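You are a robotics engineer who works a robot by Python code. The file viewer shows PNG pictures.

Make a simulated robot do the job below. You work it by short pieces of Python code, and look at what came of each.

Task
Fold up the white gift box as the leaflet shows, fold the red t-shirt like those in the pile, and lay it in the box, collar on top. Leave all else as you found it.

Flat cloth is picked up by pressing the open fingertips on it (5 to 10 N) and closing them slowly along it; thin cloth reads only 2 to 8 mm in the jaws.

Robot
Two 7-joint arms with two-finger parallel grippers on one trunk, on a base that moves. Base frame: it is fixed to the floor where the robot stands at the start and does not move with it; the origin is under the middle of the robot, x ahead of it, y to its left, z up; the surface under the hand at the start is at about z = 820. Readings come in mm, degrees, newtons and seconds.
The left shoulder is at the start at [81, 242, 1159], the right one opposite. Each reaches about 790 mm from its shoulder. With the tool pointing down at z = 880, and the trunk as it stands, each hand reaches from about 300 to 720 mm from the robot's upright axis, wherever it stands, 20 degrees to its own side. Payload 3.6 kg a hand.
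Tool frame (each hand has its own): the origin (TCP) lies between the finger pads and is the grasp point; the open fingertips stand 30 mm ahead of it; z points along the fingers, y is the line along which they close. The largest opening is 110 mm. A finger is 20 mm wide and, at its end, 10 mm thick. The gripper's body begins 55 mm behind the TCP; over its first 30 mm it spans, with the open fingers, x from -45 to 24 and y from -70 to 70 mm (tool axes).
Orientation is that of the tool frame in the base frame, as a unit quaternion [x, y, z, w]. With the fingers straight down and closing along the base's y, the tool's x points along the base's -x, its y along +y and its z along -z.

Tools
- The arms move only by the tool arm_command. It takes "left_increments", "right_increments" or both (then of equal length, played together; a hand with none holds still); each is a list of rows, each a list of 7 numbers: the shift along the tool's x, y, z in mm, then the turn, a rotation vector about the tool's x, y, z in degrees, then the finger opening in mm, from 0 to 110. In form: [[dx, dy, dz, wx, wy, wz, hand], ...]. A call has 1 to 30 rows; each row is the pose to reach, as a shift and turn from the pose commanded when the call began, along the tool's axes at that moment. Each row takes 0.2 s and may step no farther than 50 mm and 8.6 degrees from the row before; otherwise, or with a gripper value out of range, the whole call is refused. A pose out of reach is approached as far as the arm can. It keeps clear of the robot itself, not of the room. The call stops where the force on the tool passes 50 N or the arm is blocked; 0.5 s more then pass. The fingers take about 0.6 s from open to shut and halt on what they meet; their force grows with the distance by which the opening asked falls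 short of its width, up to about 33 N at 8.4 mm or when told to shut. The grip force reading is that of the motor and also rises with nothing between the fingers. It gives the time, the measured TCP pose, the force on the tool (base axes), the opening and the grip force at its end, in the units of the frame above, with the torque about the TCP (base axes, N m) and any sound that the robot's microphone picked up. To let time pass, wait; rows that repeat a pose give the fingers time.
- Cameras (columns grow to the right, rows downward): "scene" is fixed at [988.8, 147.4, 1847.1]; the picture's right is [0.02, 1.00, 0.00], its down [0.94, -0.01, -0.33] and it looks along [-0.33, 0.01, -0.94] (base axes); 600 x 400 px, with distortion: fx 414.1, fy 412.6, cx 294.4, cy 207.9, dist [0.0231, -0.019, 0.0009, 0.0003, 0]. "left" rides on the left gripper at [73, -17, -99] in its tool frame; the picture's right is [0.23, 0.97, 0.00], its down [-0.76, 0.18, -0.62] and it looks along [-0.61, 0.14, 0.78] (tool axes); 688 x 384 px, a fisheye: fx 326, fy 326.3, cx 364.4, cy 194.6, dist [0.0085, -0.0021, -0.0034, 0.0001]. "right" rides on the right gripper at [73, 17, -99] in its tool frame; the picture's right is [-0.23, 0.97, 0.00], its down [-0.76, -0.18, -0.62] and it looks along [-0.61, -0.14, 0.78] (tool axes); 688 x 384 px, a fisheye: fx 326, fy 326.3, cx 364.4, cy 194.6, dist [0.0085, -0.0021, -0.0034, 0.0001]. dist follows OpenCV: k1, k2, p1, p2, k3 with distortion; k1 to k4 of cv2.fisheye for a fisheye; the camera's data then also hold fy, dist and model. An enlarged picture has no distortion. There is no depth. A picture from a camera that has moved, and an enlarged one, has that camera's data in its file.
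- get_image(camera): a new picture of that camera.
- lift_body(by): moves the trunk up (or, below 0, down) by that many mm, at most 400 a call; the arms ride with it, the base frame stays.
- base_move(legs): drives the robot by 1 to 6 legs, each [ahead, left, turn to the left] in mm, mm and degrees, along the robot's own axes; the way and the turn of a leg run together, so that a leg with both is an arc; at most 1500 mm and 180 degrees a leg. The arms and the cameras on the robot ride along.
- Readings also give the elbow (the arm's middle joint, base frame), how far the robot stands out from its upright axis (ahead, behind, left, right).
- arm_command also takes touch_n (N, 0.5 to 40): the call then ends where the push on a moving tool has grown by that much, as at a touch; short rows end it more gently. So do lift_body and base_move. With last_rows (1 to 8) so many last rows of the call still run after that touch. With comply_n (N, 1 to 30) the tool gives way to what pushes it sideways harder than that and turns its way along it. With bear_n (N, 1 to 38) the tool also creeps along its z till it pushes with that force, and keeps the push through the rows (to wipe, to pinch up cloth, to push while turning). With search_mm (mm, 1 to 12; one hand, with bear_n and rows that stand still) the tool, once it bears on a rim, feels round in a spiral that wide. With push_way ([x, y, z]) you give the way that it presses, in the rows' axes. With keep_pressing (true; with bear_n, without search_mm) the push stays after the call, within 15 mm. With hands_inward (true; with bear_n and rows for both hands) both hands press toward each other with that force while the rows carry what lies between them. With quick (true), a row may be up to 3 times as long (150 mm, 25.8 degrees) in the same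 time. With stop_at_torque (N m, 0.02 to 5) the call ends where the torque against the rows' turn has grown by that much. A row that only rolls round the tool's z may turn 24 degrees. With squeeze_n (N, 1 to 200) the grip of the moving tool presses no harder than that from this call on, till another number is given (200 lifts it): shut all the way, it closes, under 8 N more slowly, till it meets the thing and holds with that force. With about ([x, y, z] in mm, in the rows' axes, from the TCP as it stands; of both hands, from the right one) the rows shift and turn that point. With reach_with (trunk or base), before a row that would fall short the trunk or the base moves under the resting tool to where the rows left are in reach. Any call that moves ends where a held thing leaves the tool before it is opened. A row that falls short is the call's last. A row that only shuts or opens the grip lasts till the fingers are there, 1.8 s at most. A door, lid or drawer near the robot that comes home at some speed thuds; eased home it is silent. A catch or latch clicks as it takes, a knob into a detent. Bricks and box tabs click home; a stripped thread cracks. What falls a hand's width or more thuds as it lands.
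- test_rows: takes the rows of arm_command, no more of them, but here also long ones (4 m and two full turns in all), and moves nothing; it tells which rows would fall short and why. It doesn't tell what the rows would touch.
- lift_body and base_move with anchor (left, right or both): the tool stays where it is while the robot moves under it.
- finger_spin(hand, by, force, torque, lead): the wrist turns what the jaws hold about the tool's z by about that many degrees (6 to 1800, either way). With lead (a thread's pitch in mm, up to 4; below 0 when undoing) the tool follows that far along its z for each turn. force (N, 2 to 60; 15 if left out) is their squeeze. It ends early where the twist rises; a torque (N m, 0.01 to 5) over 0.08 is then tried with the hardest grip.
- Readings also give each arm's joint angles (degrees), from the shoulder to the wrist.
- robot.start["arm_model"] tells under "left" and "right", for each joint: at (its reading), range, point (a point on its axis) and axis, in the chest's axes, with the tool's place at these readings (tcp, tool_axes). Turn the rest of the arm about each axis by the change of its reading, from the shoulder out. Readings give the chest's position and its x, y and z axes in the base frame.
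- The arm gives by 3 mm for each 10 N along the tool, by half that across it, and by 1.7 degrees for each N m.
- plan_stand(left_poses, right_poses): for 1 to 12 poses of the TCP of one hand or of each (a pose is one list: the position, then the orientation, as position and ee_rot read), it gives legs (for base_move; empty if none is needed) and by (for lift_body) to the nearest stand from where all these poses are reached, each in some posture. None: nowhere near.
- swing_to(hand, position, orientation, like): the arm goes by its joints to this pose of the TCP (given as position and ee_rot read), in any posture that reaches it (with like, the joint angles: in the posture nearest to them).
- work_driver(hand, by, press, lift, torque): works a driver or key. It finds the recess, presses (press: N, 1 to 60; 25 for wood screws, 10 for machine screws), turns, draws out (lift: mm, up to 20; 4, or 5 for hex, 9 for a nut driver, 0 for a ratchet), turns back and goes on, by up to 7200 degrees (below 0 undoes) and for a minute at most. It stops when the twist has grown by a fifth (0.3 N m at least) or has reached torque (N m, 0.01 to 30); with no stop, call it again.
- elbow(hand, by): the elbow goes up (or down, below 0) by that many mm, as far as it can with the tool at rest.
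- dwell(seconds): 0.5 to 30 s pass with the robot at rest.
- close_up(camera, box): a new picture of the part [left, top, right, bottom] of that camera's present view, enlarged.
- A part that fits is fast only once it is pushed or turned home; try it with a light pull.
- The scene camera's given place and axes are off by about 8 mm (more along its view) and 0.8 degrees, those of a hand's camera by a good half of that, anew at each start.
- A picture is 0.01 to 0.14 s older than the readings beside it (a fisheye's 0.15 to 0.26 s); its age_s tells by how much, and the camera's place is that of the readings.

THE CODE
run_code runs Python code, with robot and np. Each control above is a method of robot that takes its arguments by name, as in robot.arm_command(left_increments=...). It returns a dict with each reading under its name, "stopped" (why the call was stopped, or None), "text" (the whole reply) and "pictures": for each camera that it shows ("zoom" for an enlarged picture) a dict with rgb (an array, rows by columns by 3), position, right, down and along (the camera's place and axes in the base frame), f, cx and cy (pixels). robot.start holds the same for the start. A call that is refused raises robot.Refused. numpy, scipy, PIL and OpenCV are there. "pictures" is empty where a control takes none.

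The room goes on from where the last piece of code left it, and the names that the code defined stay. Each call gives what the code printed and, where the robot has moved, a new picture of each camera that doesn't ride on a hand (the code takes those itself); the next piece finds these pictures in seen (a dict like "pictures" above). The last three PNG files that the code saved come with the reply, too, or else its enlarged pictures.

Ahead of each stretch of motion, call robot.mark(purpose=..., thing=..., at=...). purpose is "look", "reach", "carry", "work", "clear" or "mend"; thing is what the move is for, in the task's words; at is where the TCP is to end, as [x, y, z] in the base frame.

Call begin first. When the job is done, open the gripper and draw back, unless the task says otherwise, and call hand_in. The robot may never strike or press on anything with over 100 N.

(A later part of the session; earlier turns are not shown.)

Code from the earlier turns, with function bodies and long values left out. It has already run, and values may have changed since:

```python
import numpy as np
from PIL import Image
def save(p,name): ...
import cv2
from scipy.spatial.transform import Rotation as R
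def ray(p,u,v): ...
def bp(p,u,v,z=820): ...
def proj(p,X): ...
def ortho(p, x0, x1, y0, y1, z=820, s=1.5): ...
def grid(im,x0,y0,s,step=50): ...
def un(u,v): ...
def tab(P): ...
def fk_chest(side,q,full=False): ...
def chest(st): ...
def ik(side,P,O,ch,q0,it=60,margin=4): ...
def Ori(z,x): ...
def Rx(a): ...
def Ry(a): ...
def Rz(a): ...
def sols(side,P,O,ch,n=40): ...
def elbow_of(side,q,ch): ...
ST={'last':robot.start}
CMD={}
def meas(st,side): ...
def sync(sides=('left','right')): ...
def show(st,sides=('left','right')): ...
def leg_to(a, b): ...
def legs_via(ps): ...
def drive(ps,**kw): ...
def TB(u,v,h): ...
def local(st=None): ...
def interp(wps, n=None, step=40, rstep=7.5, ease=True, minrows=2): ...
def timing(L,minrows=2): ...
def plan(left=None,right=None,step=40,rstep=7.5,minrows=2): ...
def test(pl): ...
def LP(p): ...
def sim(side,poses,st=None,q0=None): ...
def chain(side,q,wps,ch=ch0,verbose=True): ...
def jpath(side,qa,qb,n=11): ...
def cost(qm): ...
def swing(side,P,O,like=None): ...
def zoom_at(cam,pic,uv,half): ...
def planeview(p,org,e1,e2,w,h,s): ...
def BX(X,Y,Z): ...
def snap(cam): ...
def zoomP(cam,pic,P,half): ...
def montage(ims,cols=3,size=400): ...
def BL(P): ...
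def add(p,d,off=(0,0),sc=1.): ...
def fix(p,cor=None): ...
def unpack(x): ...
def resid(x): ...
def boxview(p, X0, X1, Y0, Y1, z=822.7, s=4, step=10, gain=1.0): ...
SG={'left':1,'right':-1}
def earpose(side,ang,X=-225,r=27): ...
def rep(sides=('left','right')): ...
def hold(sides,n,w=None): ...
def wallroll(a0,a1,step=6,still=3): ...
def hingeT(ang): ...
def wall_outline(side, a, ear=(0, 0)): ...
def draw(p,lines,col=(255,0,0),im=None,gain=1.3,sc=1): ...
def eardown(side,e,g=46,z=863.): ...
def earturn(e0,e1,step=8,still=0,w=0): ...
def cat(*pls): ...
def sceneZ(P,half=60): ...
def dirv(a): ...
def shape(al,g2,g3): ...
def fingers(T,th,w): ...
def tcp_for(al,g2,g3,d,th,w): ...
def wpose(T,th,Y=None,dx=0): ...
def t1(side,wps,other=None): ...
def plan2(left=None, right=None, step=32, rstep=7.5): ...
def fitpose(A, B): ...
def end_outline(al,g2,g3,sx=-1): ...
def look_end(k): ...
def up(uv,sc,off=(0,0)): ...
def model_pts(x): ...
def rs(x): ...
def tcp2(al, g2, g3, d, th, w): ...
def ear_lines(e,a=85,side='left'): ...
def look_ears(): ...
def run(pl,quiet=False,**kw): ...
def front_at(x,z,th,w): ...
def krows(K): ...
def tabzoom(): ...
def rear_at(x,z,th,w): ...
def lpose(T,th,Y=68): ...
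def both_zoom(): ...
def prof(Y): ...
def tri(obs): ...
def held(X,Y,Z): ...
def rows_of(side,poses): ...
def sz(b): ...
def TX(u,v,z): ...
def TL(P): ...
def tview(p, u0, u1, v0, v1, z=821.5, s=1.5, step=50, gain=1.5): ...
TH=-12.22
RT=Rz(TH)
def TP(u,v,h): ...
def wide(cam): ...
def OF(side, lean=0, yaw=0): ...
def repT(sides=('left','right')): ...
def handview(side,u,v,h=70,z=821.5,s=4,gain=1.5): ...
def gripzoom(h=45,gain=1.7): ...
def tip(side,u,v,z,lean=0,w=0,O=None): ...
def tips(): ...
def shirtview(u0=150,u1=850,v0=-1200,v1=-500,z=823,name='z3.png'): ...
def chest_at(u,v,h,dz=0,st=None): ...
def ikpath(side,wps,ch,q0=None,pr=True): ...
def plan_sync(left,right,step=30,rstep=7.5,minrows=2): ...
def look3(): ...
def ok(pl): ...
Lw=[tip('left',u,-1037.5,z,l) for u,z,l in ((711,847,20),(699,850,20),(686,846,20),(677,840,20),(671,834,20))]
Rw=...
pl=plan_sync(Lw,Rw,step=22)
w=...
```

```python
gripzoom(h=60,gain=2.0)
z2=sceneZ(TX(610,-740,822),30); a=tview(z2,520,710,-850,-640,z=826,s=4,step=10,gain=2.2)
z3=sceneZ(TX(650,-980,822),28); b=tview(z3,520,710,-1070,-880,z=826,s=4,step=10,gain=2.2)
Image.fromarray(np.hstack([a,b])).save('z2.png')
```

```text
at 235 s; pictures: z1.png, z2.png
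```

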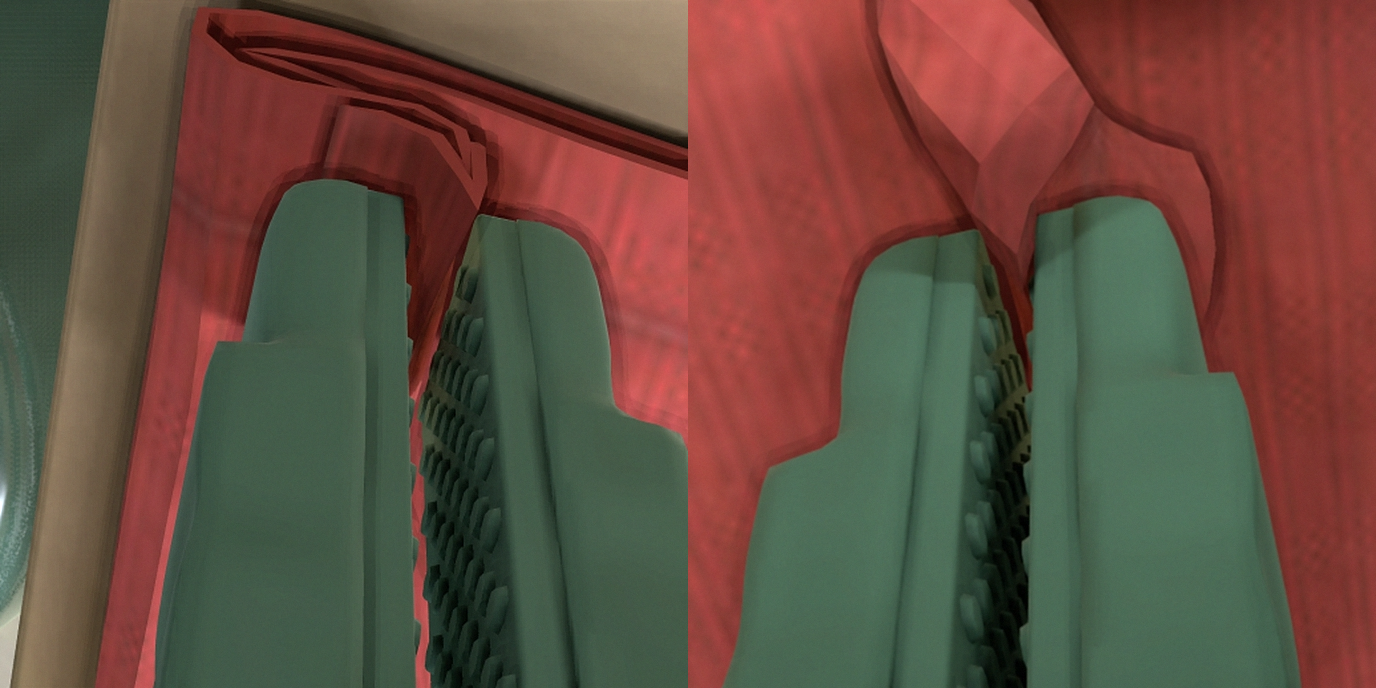

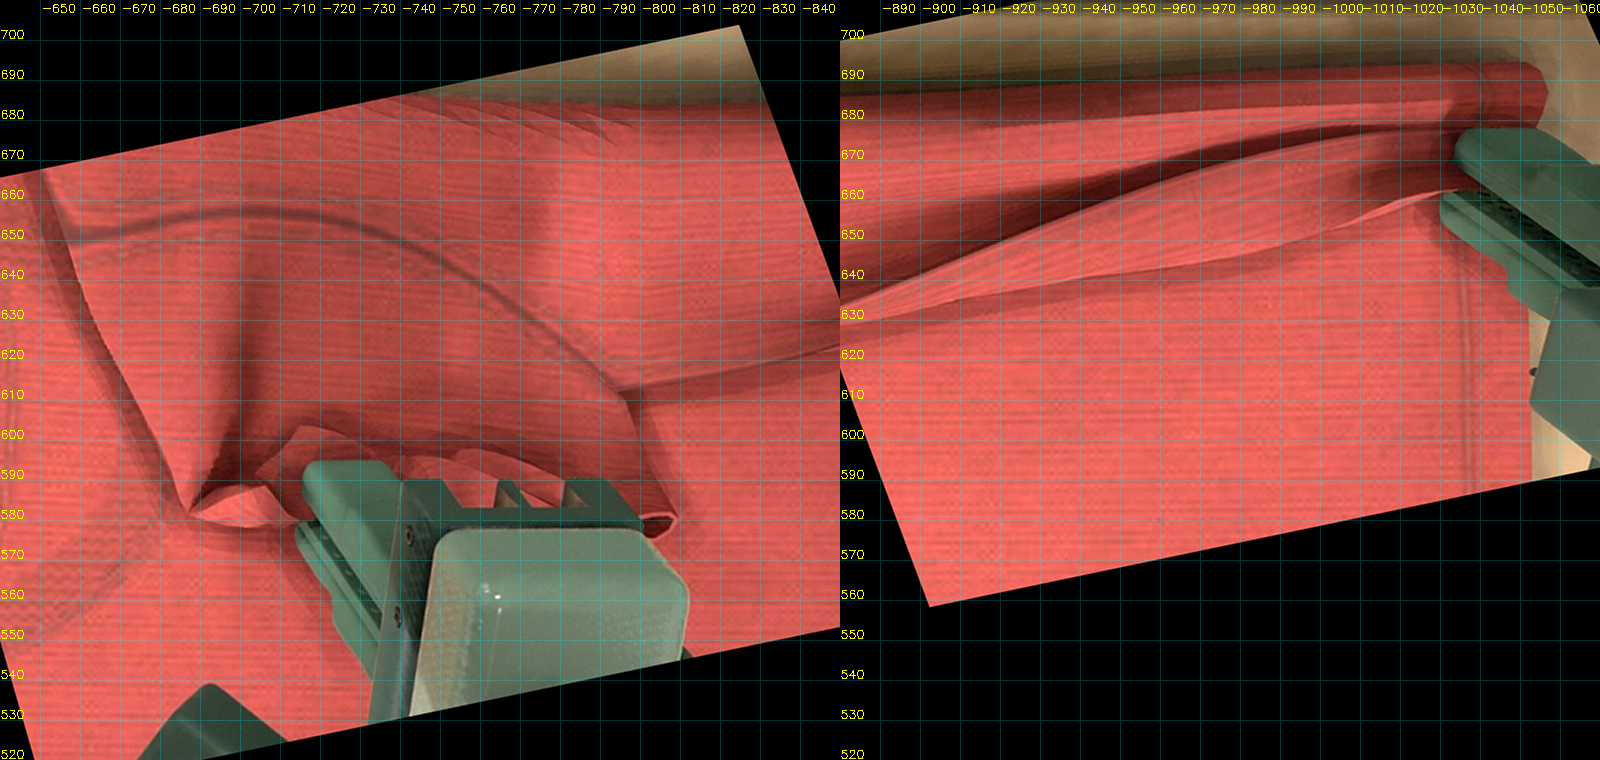

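```python
Lw=[tip('left',670,-1037,837,20,14),tip('left',660,-1037,862,18,24),tip('left',620,-1036,895,12,34),tip('left',520,-1035,895,3,34),tip('left',466,-1034,850,0,34)]
Rw=[tip('right',588,-721,839,20,14),tip('right',578,-721,864,18,24),tip('right',538,-721,897,12,36),tip('right',435,-721,897,3,36),tip('right',381,-721,850,0,36)]
p1=plan_sync(Lw[:2],Rw[:2],step=14)
CM={s:list(CMD[s]) for s in SG}
for s in SG: CMD[s]=list(p1[s][-1])
p2=plan_sync(Lw[2:],Rw[2:],step=32)
for s in SG: CMD[s]=CM[s]
print([round(x[2],1) for x in p1['left']],[round(x[2],1) for x in p2['left']])
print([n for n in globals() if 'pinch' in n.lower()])
# open first, then rise
p0={'left':[tip('left',671,-1037.5,835,20,14)]*2,'right':[tip('right',589,-721,837,20,14)]*2}
p1={'left':[tip('left',668,-1037,843,20,19),tip('left',663,-1037,855,19,24)],'right':[tip('right',586,-721,845,20,19),tip('right',581,-721,857,19,24)]}
pa={s:p0[s]+p1[s] for s in SG}
for s in SG: CMD[s]=list(pa[s][-1])
pb=plan_sync([tip('left',640,-1036,885,14,34)]+Lw[3:],[tip('right',558,-721,887,14,36)]+Rw[3:],step=32)
for s in SG: CMD[s]=CM[s]
pb={s:[(a,b,34. if s=='left' else 36.) for a,b,c in pb[s]] for s in SG}
pl={s:pa[s]+pb[s] for s in SG}
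if ok(pl):
    robot.mark(purpose='reach',thing='red t-shirt: far sleeve and far hem corner',at=tip('right',381,-721,823,0)[0].tolist())
    st=run(pl); print(tips()); repT(); look3()
```

```text
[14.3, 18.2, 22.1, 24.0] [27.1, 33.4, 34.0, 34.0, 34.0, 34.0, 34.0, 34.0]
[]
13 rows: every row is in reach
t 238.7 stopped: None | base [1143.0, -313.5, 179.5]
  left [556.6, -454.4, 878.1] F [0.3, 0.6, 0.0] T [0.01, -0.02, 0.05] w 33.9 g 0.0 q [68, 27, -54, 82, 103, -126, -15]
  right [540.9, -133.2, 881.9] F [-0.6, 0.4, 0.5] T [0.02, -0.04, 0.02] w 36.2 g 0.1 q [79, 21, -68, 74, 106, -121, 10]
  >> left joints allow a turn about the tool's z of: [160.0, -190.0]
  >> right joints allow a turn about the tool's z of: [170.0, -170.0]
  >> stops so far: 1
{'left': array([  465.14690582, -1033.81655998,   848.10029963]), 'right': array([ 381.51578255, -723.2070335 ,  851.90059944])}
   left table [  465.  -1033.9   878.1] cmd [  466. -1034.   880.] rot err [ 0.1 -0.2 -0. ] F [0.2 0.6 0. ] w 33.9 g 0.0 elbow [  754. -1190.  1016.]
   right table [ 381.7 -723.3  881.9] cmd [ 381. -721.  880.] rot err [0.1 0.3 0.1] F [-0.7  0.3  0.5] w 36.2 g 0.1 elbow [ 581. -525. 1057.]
at 239 s; pictures: scene, z3.png, z1.png
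```

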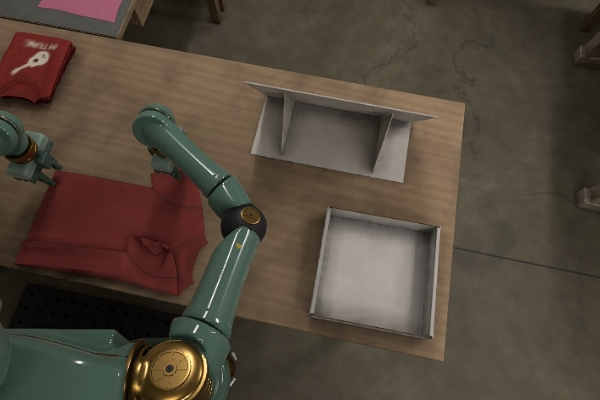

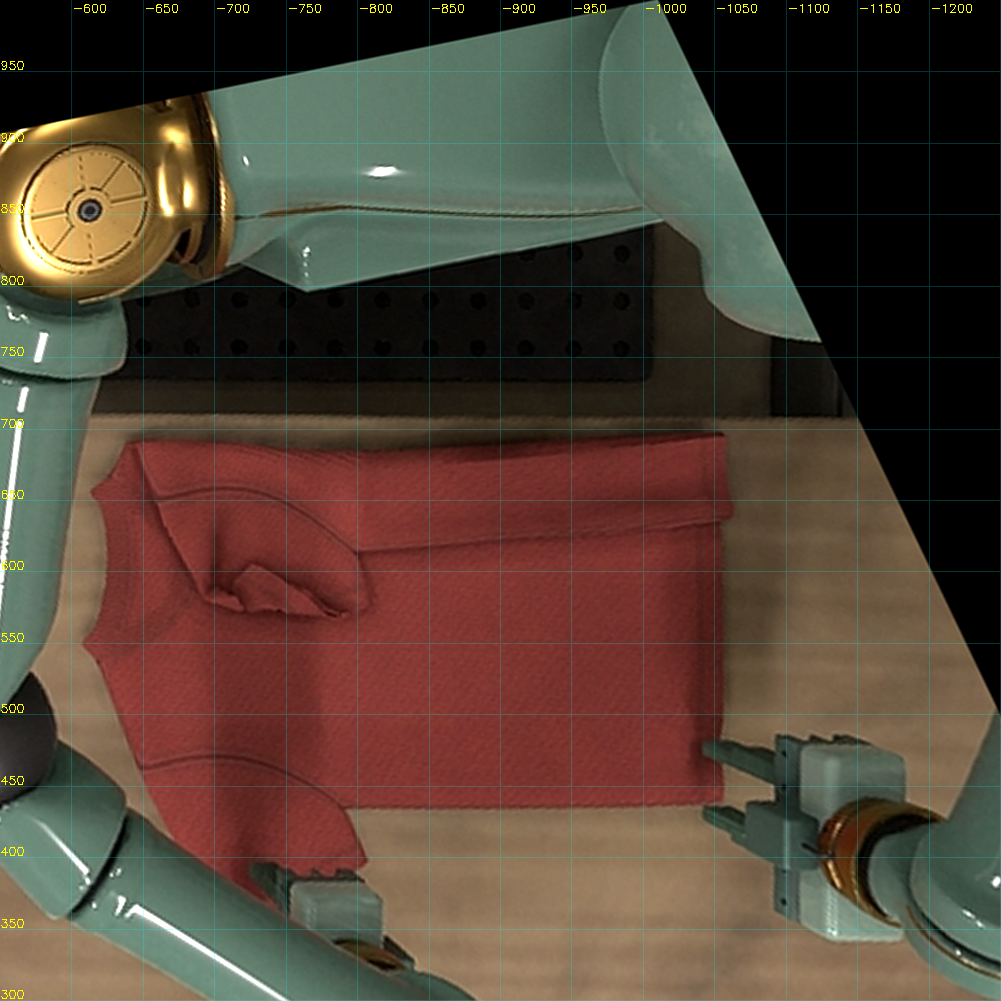

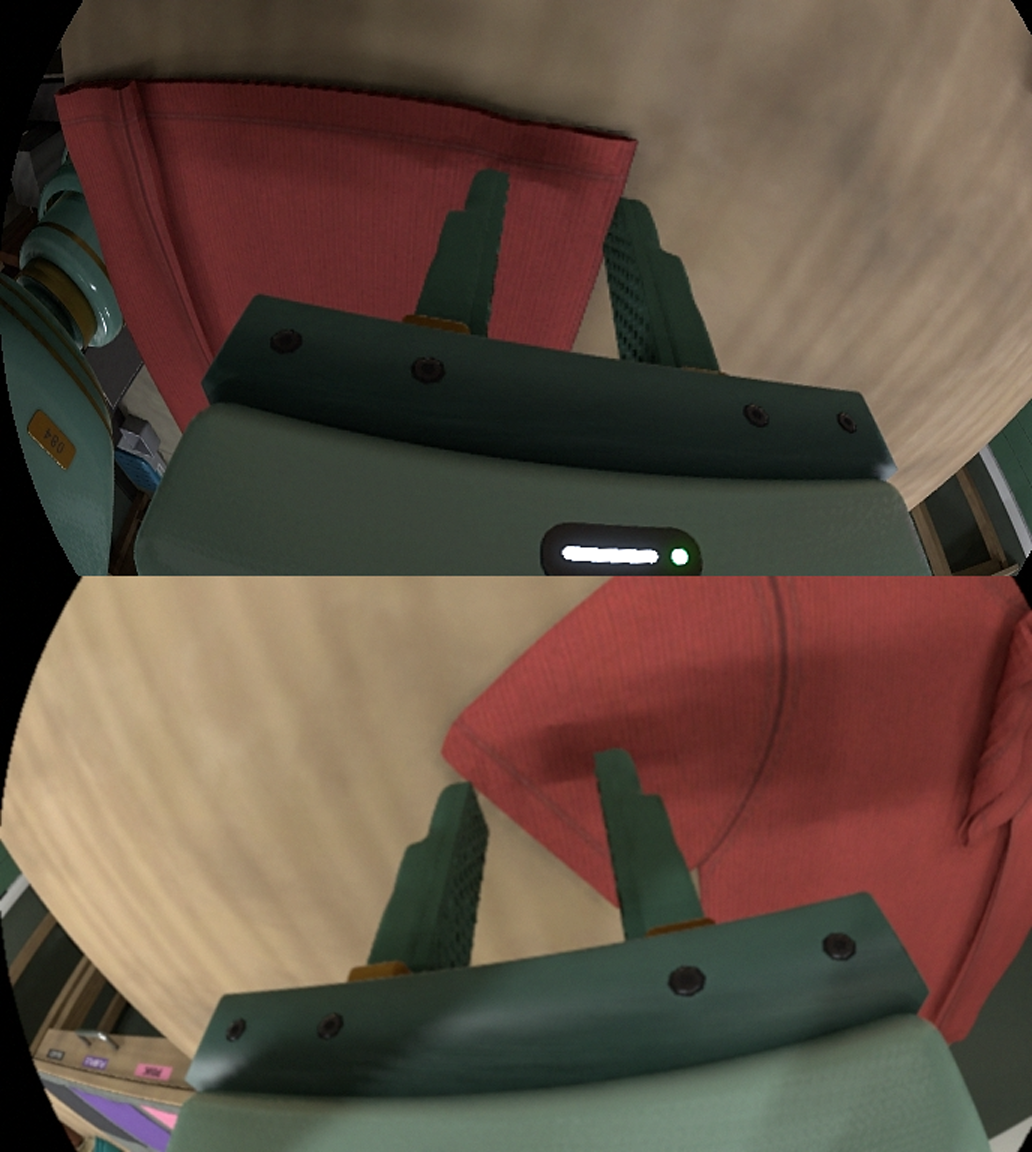

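```python
def foot(u,v,w,z=823,along='u'):
    out=[]
    for sg in (-1,1):
        a,b=sg*w/2,sg*(w/2+10)
        if along=='u': out.append([TX(u+a,v-10,z),TX(u+b,v-10,z),TX(u+b,v+10,z),TX(u+a,v+10,z),TX(u+a,v-10,z)])
        else: out.append([TX(u-10,v+a,z),TX(u-10,v+b,z),TX(u+10,v+b,z),TX(u+10,v+a,z),TX(u-10,v+a,z)])
    return out
pL=snap('left'); pR=snap('right')
print('far hem corner',TL(bp(fix(pL),424,94,822.5)),'near fold',TL(bp(fix(pL),38,62,825)),'sleeve tip',TL(bp(fix(pR),295,116,822.5)))
a=draw(pL,foot(466,-1034,34),col=(255,255,0),gain=1.7,sc=1.5); b=draw(pR,foot(381,-719,36),col=(255,255,0),gain=1.7,sc=1.5)
Image.fromarray(np.vstack([a,b])).save('z1.png')
```

```text
far hem corner [  440.74268502 -1054.31083975   822.5       ] near fold [  708.49619876 -1045.66374257   825.        ] sleeve tip [ 347.1190239  -714.41563964  822.5       ]
at 239 s; pictures: z1.png
```

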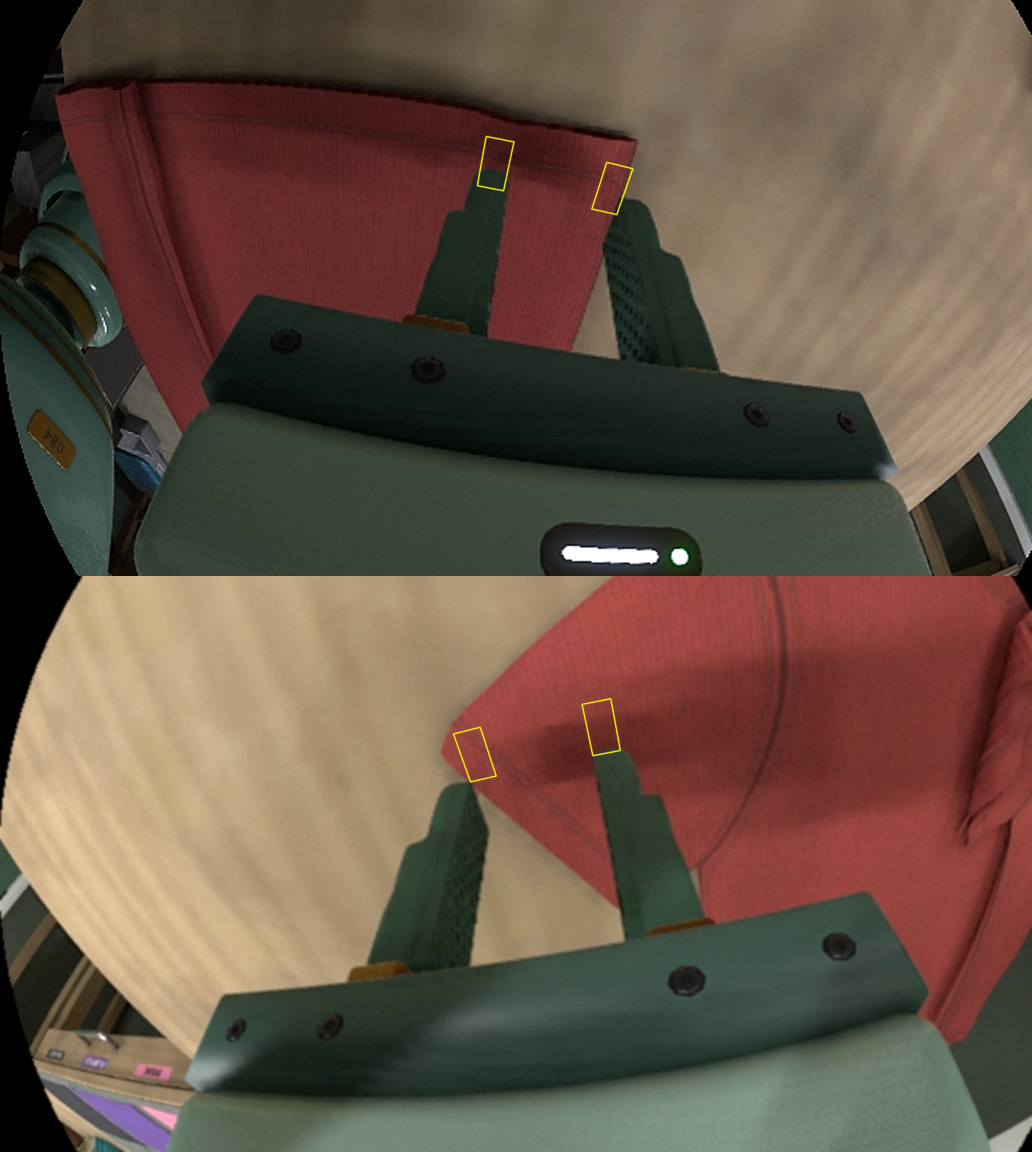

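```python
def pinch(spec,bear=7,z0=826,shift=1.0,nclose=6):
    # spec: side -> (u,v,w,O,dirvec (table, toward the finger that stays))
    pl=plan_sync(*[[tip(s,spec[s][0],spec[s][1],z0,O=spec[s][3],w=spec[s][2])] for s in ('left','right')],step=14)
    for s in pl: pl[s]=[(a,b,spec[s][2]) for a,b,c in pl[s]]
    st=run(pl,quiet=True)
    st=run(hold(('left','right'),4),quiet=True,bear_n=bear); print(tips()); repT()
    pl={}
    for s in spec:
        P,O,w=CMD[s]; d=RT@np.array(spec[s][4],float); ws=np.linspace(w,0,nclose+1)[1:]
        pl[s]=[(P+d*shift*(w-max(x,4))/2,O,x) for x in ws]; pl[s]+=[pl[s][-1]]*2
    st=run(pl,bear_n=bear); print(tips()); repT(); return st
st=pinch({'left':(465,-1038,30,OF('left',0),(1,0,0)),'right':(376,-717,30,OF('right',0),(1,0,0))})
gripzoom(h=70,gain=2.0)
```

```text
resync left err 4.8 0.2
  resync right err 4.0 0.8
{'left': array([  466.14699026, -1037.88800645,   821.30005994]), 'right': array([ 376.24596074, -718.32107263,  822.30024006])}
   left table [  466.1 -1037.9   851.3] cmd [  466.1 -1037.9   851.3] rot err [ 0.  0. -0.] F [-0.9 -0.1  4.6] w 29.9 g 0.0 elbow [  757. -1187.  1004.]
   right table [ 376.3 -718.4  852.3] cmd [ 376.3 -718.4  852.3] rot err [-0. -0.  0.] F [0.1 0.1 4.4] w 30.1 g 0.0 elbow [ 588. -525. 1044.]
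  resync left err 2.5 0.4
  resync right err 0.2 0.0
t 247.8 stopped: None | base [1143.1, -313.4, 179.5]
  left [568.3, -461.1, 853.5] F [2.1, -2.2, 8.9] T [-0.08, -0.08, 0.01] w 5.8 g 4.5 q [64, 28, -54, 83, 100, -122, -17]
  right [549.3, -130.2, 852.3] F [-1.4, 0.1, 4.8] T [-0.04, 0.01, -0.01] w 2.3 g 32.4 q [75, 21, -68, 74, 101, -118, 8]
  >> left joints allow a turn about the tool's z of: [150.0, -190.0]
  >> right joints allow a turn about the tool's z of: [170.0, -170.0]
  >> stops so far: 1
{'left': array([  478.02814373, -1037.75680031,   823.50095938]), 'right': array([ 389.17430211, -718.48837346,  822.30024006])}
   left table [  477.9 -1037.9   853.5] cmd [  477.9 -1037.9   853.5] rot err [ 0.  0. -0.] F [ 0.8 -0.1  6. ] w 5.8 g 4.5 elbow [  768. -1191.  1002.]
   right table [ 389.3 -718.6  852.3] cmd [ 389.3 -718.6  852.3] rot err [-0. -0.  0.] F [0.1 0.3 6.4] w 2.3 g 32.4 elbow [ 591. -518. 1041.]
at 248 s; pictures: scene, z1.png
```

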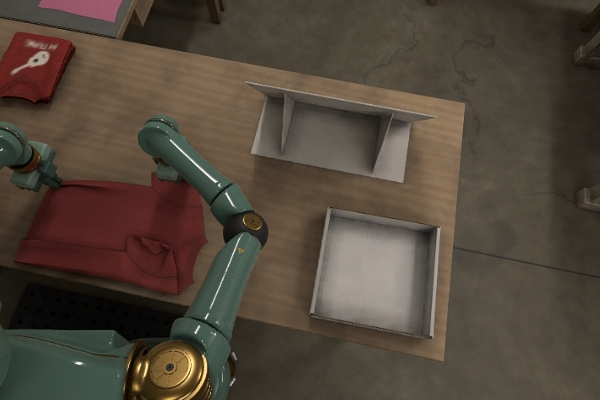

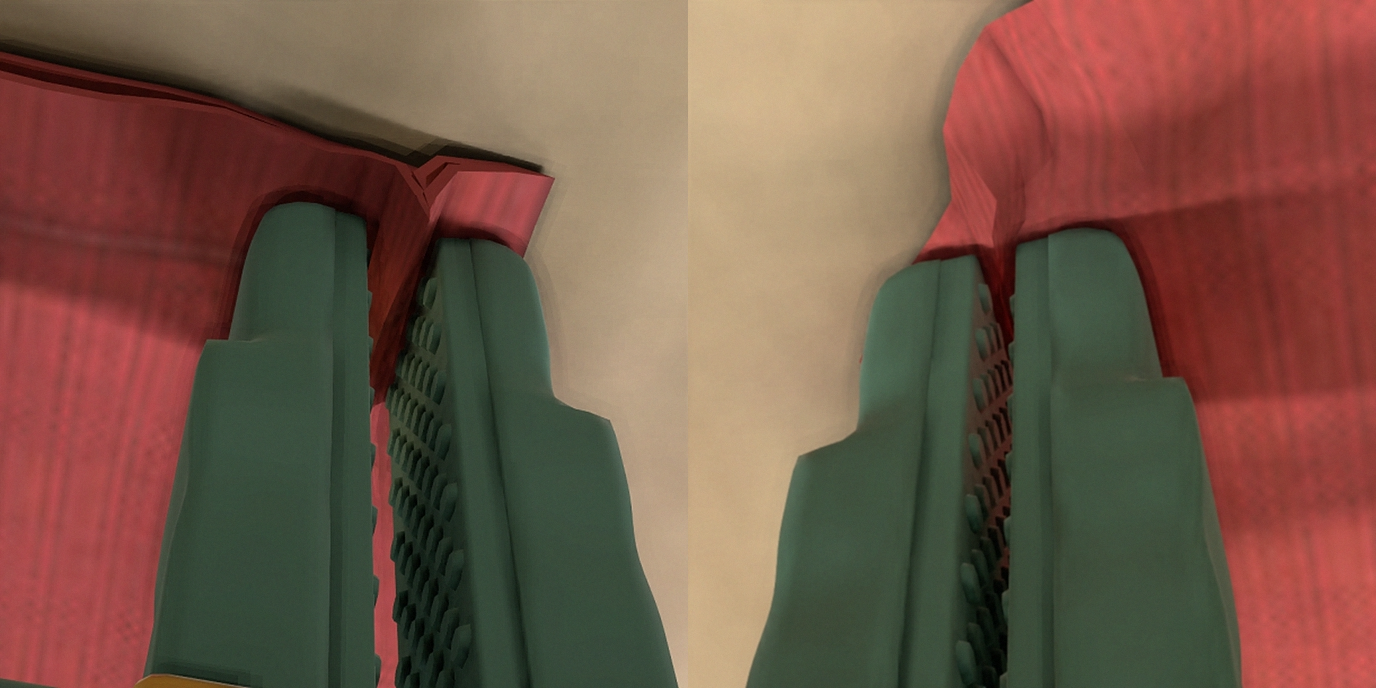

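```python
Lw=[tip('left',u,-1038,z,l) for u,z,l in ((480,832,0),(487,843,-2),(499,851,-5),(513,854,-9),(528,850,-13),(540,842,-17),(546,835,-20))]
Rw=[tip('right',u,-718.5,z,l) for u,z,l in ((397,852,0),(425,889,-2),(465,920,-5),(513,931,-8),(565,915,-10),(612,876,-11),(635,840,-12))]
pl=plan_sync(Lw,Rw,step=22)
if ok(pl):
    robot.mark(purpose='work',thing='red t-shirt: fold the far side in',at=Rw[-1][0].tolist())
    st=run(pl,squeeze_n=200); print(tips()); repT(); look3()
    w=wide('right'); Image.fromarray(np.clip(w['rgb']*1.6,0,255).astype(np.uint8)).save('z2.png')
```

```text
17 rows: every row is in reach
t 252.3 stopped: None | base [1143.1, -313.5, 179.5]
  left [645.7, -478.6, 858.0] F [0.6, -0.2, 1.2] T [0.01, 0.01, -0.01] w 5.7 g 3.1 q [47, 46, -51, 120, 77, -105, -12]
  right [793.9, -186.8, 866.4] F [0.1, 0.3, -0.1] T [-0.03, -0.02, 0.03] w 2.1 g 33.0 q [77, 27, -93, 135, 101, -128, 74]
  >> left joints allow a turn about the tool's z of: [160.0, -220.0]
  >> right joints allow a turn about the tool's z of: [110.0, -240.0]
  >> stops so far: 1
{'left': array([  547.04677939, -1038.93589447,   829.78191154]), 'right': array([ 634.23687166, -722.09281812,  837.02040178])}
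   left table [  557.2 -1038.7   858. ] cmd [  556.3 -1038.    863.2] rot err [-0.6 -0.2 -0.1] F [ 0.6 -0.1  1.2] w 5.7 g 3.1 elbow [  867. -1254.   982.]
   right table [ 640.3 -722.1  866.4] cmd [ 641.2 -718.5  869.3] rot err [-0.1 -0.3 -0.5] F [ 0.   0.3 -0.1] w 2.1 g 33.0 elbow [ 593. -490. 1044.]
at 252 s; pictures: scene, z3.png, z1.png, z2.png
```

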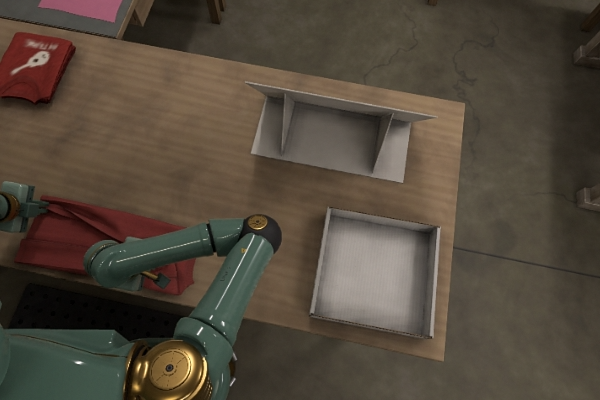

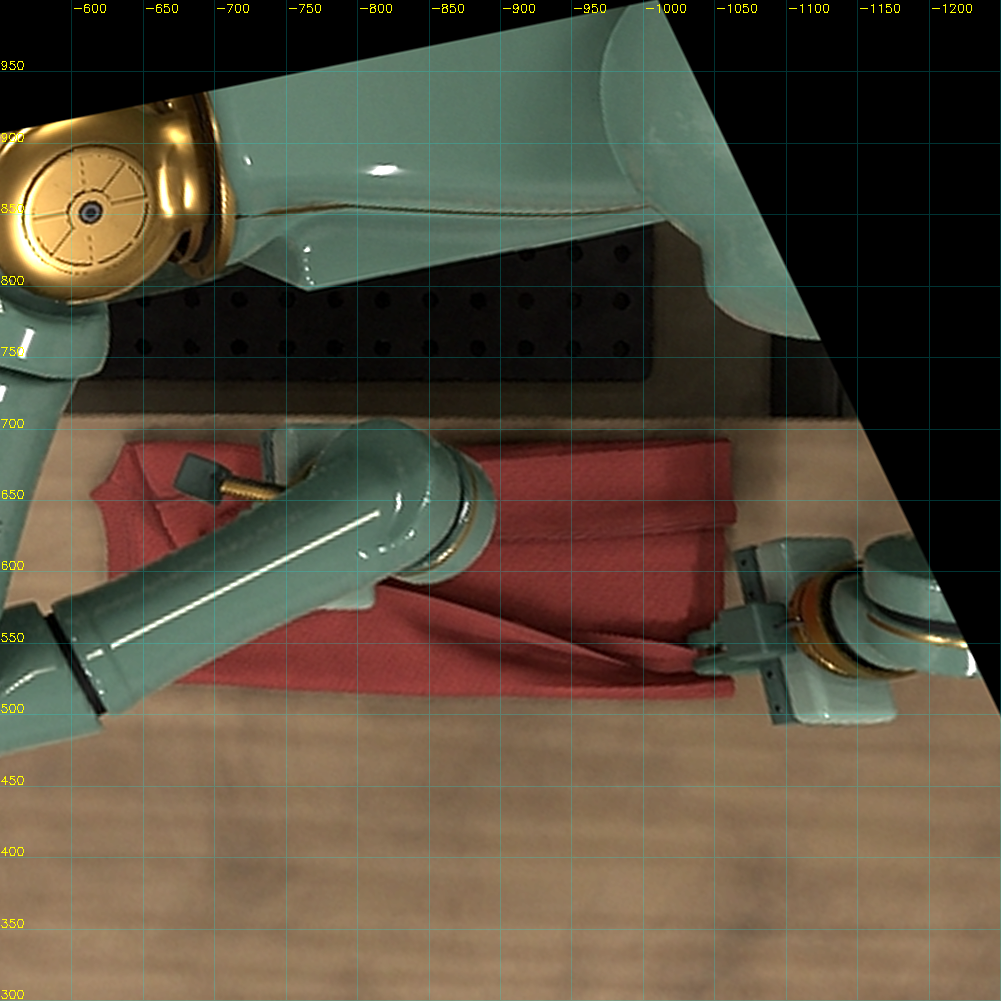

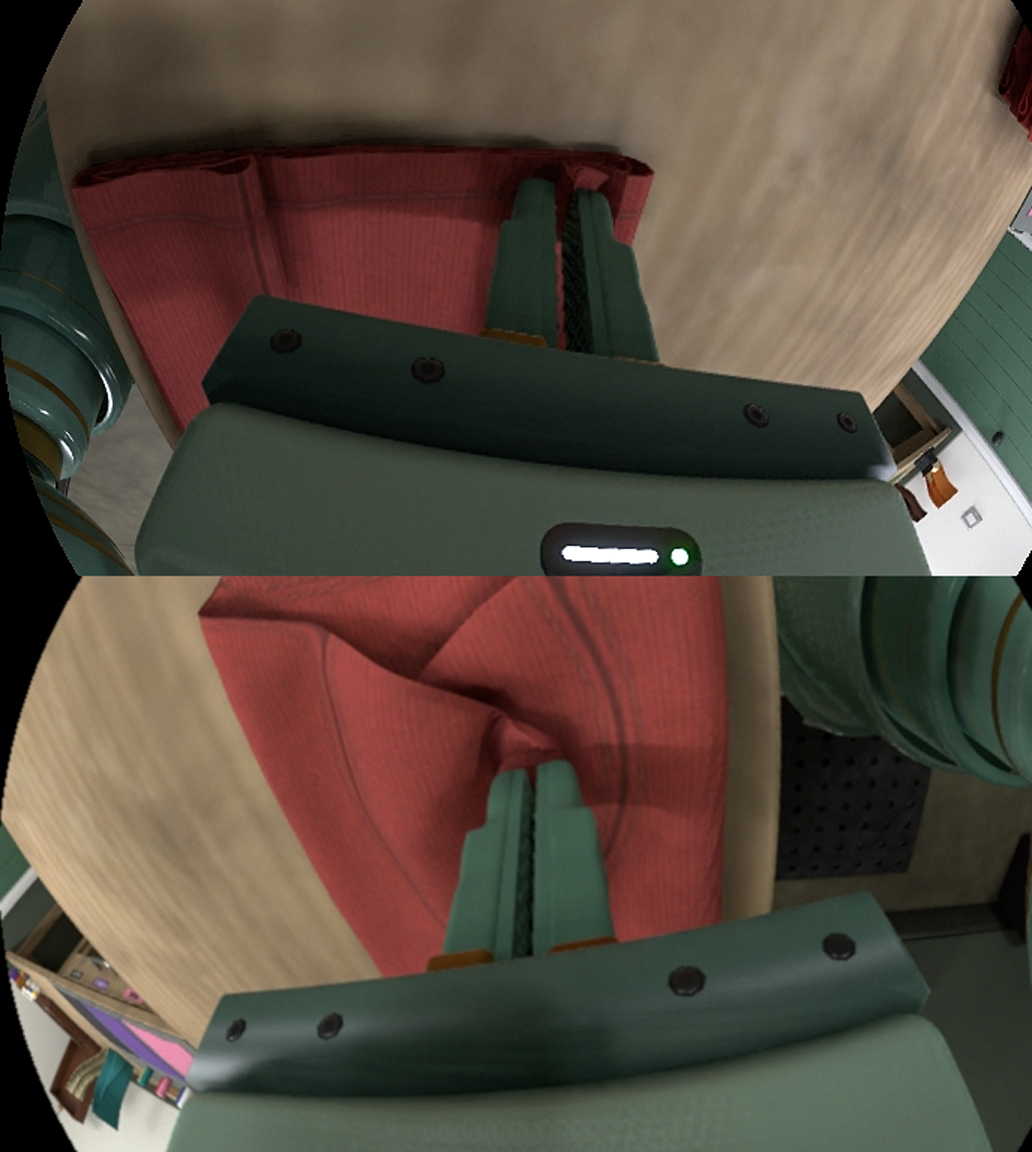

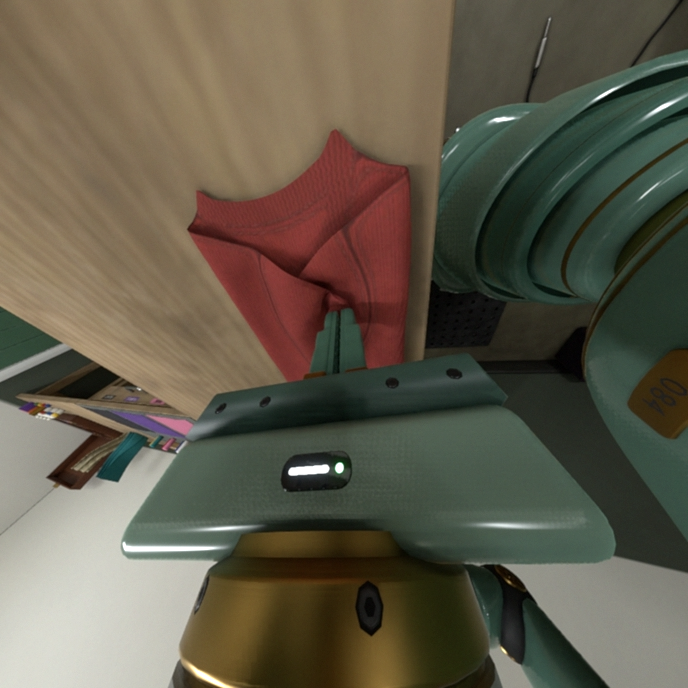

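```python
w=wide('right'); a=tview(w,490,720,-800,-580,z=825,s=4,step=10,gain=2.0)
wl=snap('left'); b=tview(wl,490,720,-1080,-960,z=825,s=4,step=10,gain=2.0)
Image.fromarray(np.hstack([a,b])).save('z1.png'); gripzoom; print(ST['last']['text'])
```

```text
t: 252.3
left_position: [645.7, -478.6, 858.0]
left_ee_rot: [-0.617, 0.768, 0.131, -0.112]
left_contact_force: [0.6, -0.2, 1.2]
left_wrist_torque: [0.01, 0.01, -0.01]
left_width: 5.7
left_grasp_force: 3.1
left_joint angles: [46.9, 45.6, -50.8, 119.8, 76.6, -105.1, -11.8]
left_elbow: [902.3, -755.0, 982.3]
right_position: [793.9, -186.8, 866.4]
right_ee_rot: [0.777, 0.621, -0.064, -0.079]
right_contact_force: [0.1, 0.3, -0.1]
right_wrist_torque: [-0.03, -0.02, 0.03]
right_width: 2.1
right_grasp_force: 33.0
right_joint angles: [77.2, 27.0, -93.3, 134.7, 101.0, -128.5, 73.7]
right_elbow: [796.9, 49.8, 1043.8]
left joints allow a turn about the tool's z of: [160.0, -220.0]
right joints allow a turn about the tool's z of: [110.0, -240.0]
trunk travel left (down, up): [-274.0, 489.0]
robot x, y, heading: [1143.1, -313.5, 179.5]
stands out: [533.0, 298.0, 487.0, 455.0]
chest position: [1056.8, -268.1, 1165.9]
chest axes: [[-0.9811, 0.003, -0.1932], [-0.0103, -0.9993, 0.0365], [-0.193, 0.0378, 0.9805]]
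stops so far: 1
at 252 s; pictures: z1.png
```

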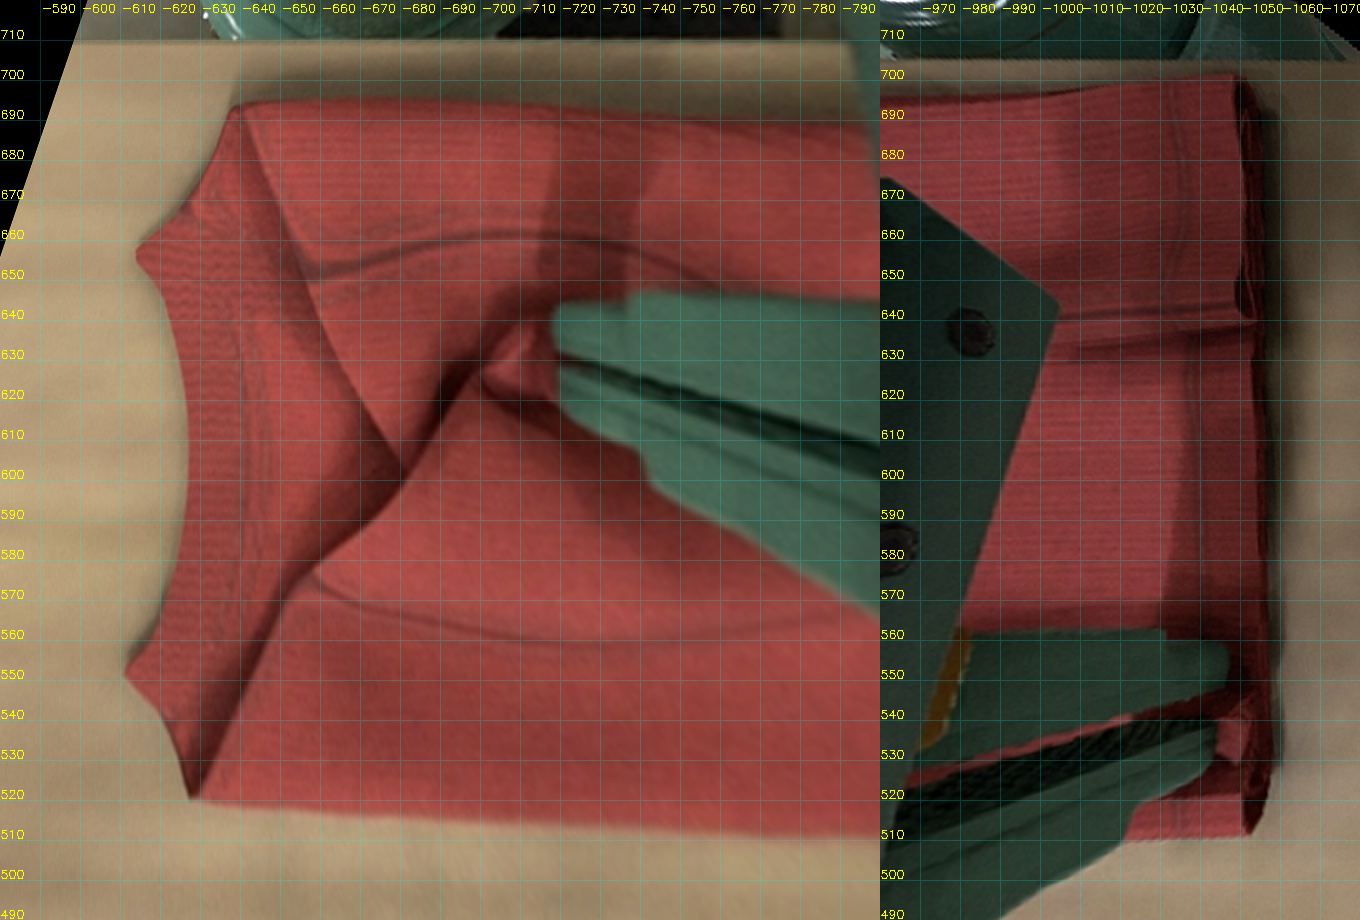

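```python
def OV(side,a=0,yaw=90,lean=0):
    return R.from_rotvec(-np.radians(a)*RT[:,0]).as_matrix()@OF(side,lean,yaw)
def tv(side,u,v,z,a=0,w=0,yaw=90,lean=0): return tip(side,u,v,z,O=OV(side,a,yaw,lean),w=w)
for s in SG: print(s,(RT.T@OV(s,20)).round(2).T.tolist())
ch=chest_at(1008.2,-772,-168.3)
arc=[(-1029,826,0),(-995,890,0),(-930,955,5),(-845,975,10),(-760,950,18),(-700,890,25),(-677,845,28)]
LA=[tip('left',600,-1036,890,O=OF('left',-10,45),w=32)]+[tv('left',675,v,z,a,32) for v,z,a in arc]
RA=[tip('right',580,-870,900,O=OF('right',-5,45),w=32)]+[tv('right',537,v,z,a,32) for v,z,a in arc]
_=ikpath('left',LA,ch); _=ikpath('right',RA,ch)
print(robot.test_rows(left_increments=rows_of('left',LA),right_increments=rows_of('right',RA))['text'])
```

```text
left [[1.0, -0.0, 0.0], [-0.0, -0.94, 0.34], [0.0, -0.34, -0.94]]
right [[-1.0, 0.0, -0.0], [0.0, 0.94, -0.34], [0.0, -0.34, -0.94]]
left [  600. -1036.   890.] [65, 47, -61, 126, 110, -131, 60] 0.0 0.0
left [  675. -1029.   826.] [54, 55, -64, 132, 100, -114, 95] 0.0 0.0
left [ 675. -995.  890.] [68, 51, -68, 137, 116, -123, 111] 0.0 0.0
left [ 675. -930.  955.] [92, 35, -79, 136, 134, -127, 133] 0.0 0.0
left [ 675. -845.  975.] [105, 14, -87, 126, 139, -123, 143] 0.0 0.0
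left [ 675. -760.  950.] [109, -8, -95, 108, 140, -120, 145] 0.0 0.0
left [ 675. -700.  890.] [103, -19, -103, 89, 138, -122, 144] 43.1 6.1
left [ 675. -677.  845.] [89, -19, -104, 78, 135, -134, 149] 87.9 11.2
right [ 580. -870.  900.] [80, 5, -77, 101, 114, -130, 14] 0.0 0.0
right [  537. -1029.   826.] [81, -19, -79, 26, 94, -104, -76] 170.0 15.2
right [ 537. -995.  890.] [90, -19, -85, 47, 112, -112, -63] 38.6 3.7
right [ 537. -930.  955.] [96, -4, -82, 77, 121, -115, -50] 0.0 0.0
right [ 537. -845.  975.] [97, 15, -80, 101, 123, -112, -47] 0.0 0.0
right [ 537. -760.  950.] [87, 36, -73, 118, 116, -105, -55] 0.0 0.0
right [ 537. -700.  890.] [69, 51, -65, 125, 104, -92, -73] 0.0 0.0
right [ 537. -677.  845.] [58, 56, -63, 124, 97, -82, -85] 0.0 0.0
left hand would fall short: row 6, 7, 8 (row 6: the arm would meet the robot's body; short by 81.0 mm and 7.0 degrees; no clear posture reaches the last pose from here; it does with the base -141.0 mm ahead and -141.0 to the left; with reach_with the robot looks for a place from which the rows are in reach)
right hand would fall short: row 2 (row 2: joint 2 at its end (1 is at the shoulder); short by 18.0 mm and 4.0 degrees; another posture of the arm reaches the last pose; with reach_with the robot looks for a place from which the rows are in reach)
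at 252 s; pictures: scene
```

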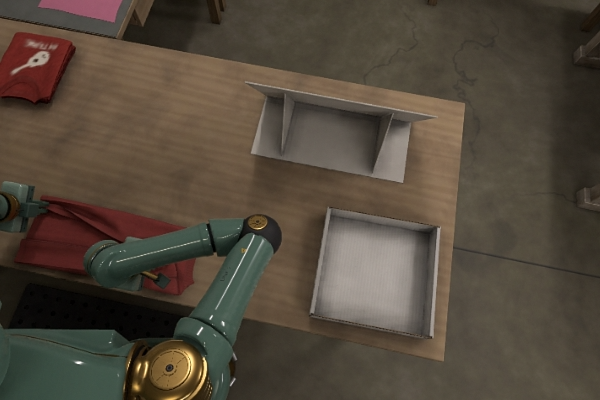

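```python
def pose7(w): return list(np.array(w[0]).round(1))+list(R.from_matrix(w[1]).as_quat().round(4))
keyL=[tv('left',675,-1029,824,0),tv('left',675,-845,975,10),tv('left',675,-677,845,20)]
keyR=[tv('right',537,-1029,824,0),tv('right',537,-845,975,10),tv('right',537,-677,845,20)]
r=robot.plan_stand(left_poses=[[float(x) for x in pose7(w)] for w in keyL],right_poses=[[float(x) for x in pose7(w)] for w in keyR]); print(r['text'])
def score(u,v,h,KL=keyL,KR=keyR,dz=0):
    ch=chest_at(u,v,h,dz); worst=0; qs=[]
    for s,K,q0 in (('left',KL,[60,40,-65,120,105,-120,90]),('right',KR,[85,10,-75,80,110,-115,-50])):
        q=np.array(q0,float)
        for w in K:
            q,e,er=ik(s,w[0],w[1],ch,q,it=50); worst=max(worst,e+3*er); qs.append(q.round().astype(int).tolist())
    return worst,qs
res=[]
for u in (1000,1050,1100):
    for v in (-800,-740,-680,-620,-560):
        for h in (195,205,215,225):
            if v+327*np.sin(np.radians(h-180))<-712: continue
            w,qs=score(u,v,h-360); res.append((round(w,1),u,v,h,min(q[1] for q in qs)))
res.sort(); print(res[:15])
```

```text
legs: None
by: None
[(np.float64(63.8), 1050, -560, 225, -19), (np.float64(70.7), 1000, -560, 225, -19), (np.float64(98.8), 1100, -620, 215, -19), (np.float64(117.4), 1050, -620, 215, -19), (np.float64(120.7), 1000, -620, 225, -19), (np.float64(121.2), 1000, -620, 215, -19), (np.float64(127.2), 1100, -560, 225, -19), (np.float64(130.4), 1000, -680, 215, -19), (np.float64(141.2), 1000, -740, 205, -19), (np.float64(148.0), 1000, -740, 195, -19), (np.float64(159.4), 1050, -680, 215, -19), (np.float64(160.3), 1050, -740, 205, -19), (np.float64(162.7), 1050, -620, 225, -19), (np.float64(169.1), 1100, -680, 205, -19), (np.float64(170.4), 1100, -560, 215, -17)]
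at 252 s; pictures: scene
```

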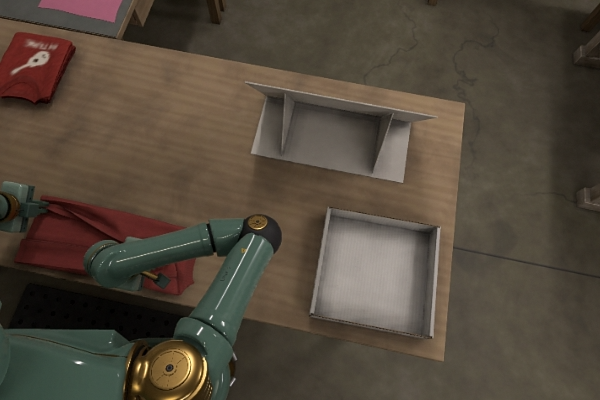

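```python
def rel(w,stand):
    b=ST['last']['robot x, y, heading']; t=TP(*stand); Q=Rz(b[2]-t[2])
    return (Q@(np.array(w[0])-np.array([t[0],t[1],0]))+np.array([b[0],b[1],0]),Q@w[1],w[2])
def trel(stand,L,Rr):
    kw={}
    if L: kw['left_increments']=rows_of('left',[rel(w,stand) for w in L])
    if Rr: kw['right_increments']=rows_of('right',[rel(w,stand) for w in Rr])
    return robot.test_rows(**kw)['text']
arc=[(-1029,870,0),(-1029,822,0),(-1005,890,0),(-950,950,5),(-900,900,20),(-872,845,25)]
LA=[tip('left',600,-1036,890,O=OF('left',-10,45),w=32)]+[tv('left',675,v,z,a,32) for v,z,a in arc]
RA=[tip('right',580,-870,900,O=OF('right',-5,45),w=32)]+[tv('right',537,v,z,a,32) for v,z,a in arc]
for stand in [(1008,-772,-164),(1020,-790,-162),(1020,-790,-158),(1040,-800,-160),(1030,-810,-156),(1060,-800,-158)]:
    print(stand,round(stand[1]+327*np.sin(np.radians(stand[2]+180))),trel(stand,LA,RA)[:330].replace('\n',' | '))
```

```text
(1008, -772, -164) -682 every row is in reach
(1020, -790, -162) -689 every row is in reach
(1020, -790, -158) -668 every row is in reach
(1040, -800, -160) -688 every row is in reach
(1030, -810, -156) -677 every row is in reach
(1060, -800, -158) -678 every row is in reach
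at 252 s; pictures: scene
```

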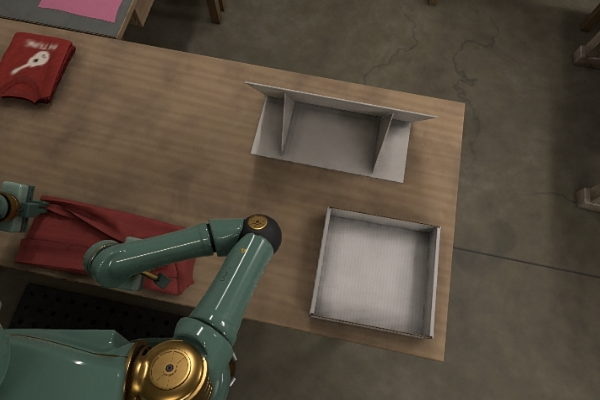

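```python
SA=(1020,-785,-162)
sync()
T=tips(); 
pa={'left':[tip('left',547,-1039,832,-20,14)]*2+[tip('left',550,-1039,841,-20,20),tip('left',555,-1039,854,-19,26)],
    'right':[tip('right',634,-722,839,-12,14)]*2+[tip('right',636,-722,848,-12,20),tip('right',639,-722,861,-12,26)]}
CM={s:list(CMD[s]) for s in SG}
for s in SG: CMD[s]=list(pa[s][-1])
Le=rel(tv('left',675,-1029,875,0,32),SA); Re=rel(tv('right',537,-1029,875,0,32),SA)
pb=plan_sync([tip('left',568,-1036,882,O=OF('left',-15,8),w=32),Le],[tip('right',636,-740,890,O=OF('right',-9,8),w=32),Re],step=30,rstep=8)
for s in SG: CMD[s]=CM[s]
pb={s:[(a,b,32.) for a,b,c in pb[s]] for s in SG}
pl={s:pa[s]+pb[s] for s in SG}
if ok(pl):
    robot.mark(purpose='reach',thing='red t-shirt: both hem corners',at=tv('left',675,-1029,823)[0].tolist())
    st=run(pl); print(tips())
    if not st['stopped']:
        st=drive([TP(*SA)]); print(tips()); b=st['robot x, y, heading']; print(TL(np.array([b[0],b[1],0])),b[2]-TH)
    look3()
```

```text
16 rows: every row is in reach
t 256.9 stopped: None | base [1143.1, -313.5, 179.5]
  left [739.7, -435.8, 905.5] F [0.6, -0.3, 0.4] T [0.0, 0.0, -0.02] w 32.5 g 0.0 q [72, 46, -73, 129, 112, -119, 101]
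  right [606.9, -391.1, 904.5] F [-1.2, 0.0, 0.6] T [0.01, 0.01, -0.02] w 32.2 g 0.0 q [77, -19, -63, 51, 94, -127, -56]
  >> left joints allow a turn about the tool's z of: [300.0, -70.0]
  >> right joints allow a turn about the tool's z of: [230.0, -110.0]
  >> stops so far: 1
{'left': array([ 639.73381124, -976.83269045,  875.50173867]), 'right': array([ 500.48726301, -961.37454504,  874.50149886])}
[[-7.9, 15.5, 6.28]]
t 258.3 stopped: None | base [1155.7, -326.3, -174.5]
  left [765.8, -494.7, 905.2] F [0.9, 0.7, -0.1] T [0.01, -0.01, 0.02] w 32.5 g 0.1 q [71, 46, -72, 129, 112, -119, 101]
  right [628.2, -462.4, 905.1] F [0.0, 0.3, 1.0] T [-0.02, -0.01, -0.03] w 32.2 g 0.1 q [78, -19, -63, 50, 94, -126, -57]
  >> stops so far: 1
{'left': array([  677.71041052, -1028.95007551,   875.20156009]), 'right': array([  536.39756319, -1026.56684004,   875.10150009])}
[1023.43614851 -781.8656259     0.        ] -162.28
at 258 s; pictures: scene, z3.png, z1.png
```

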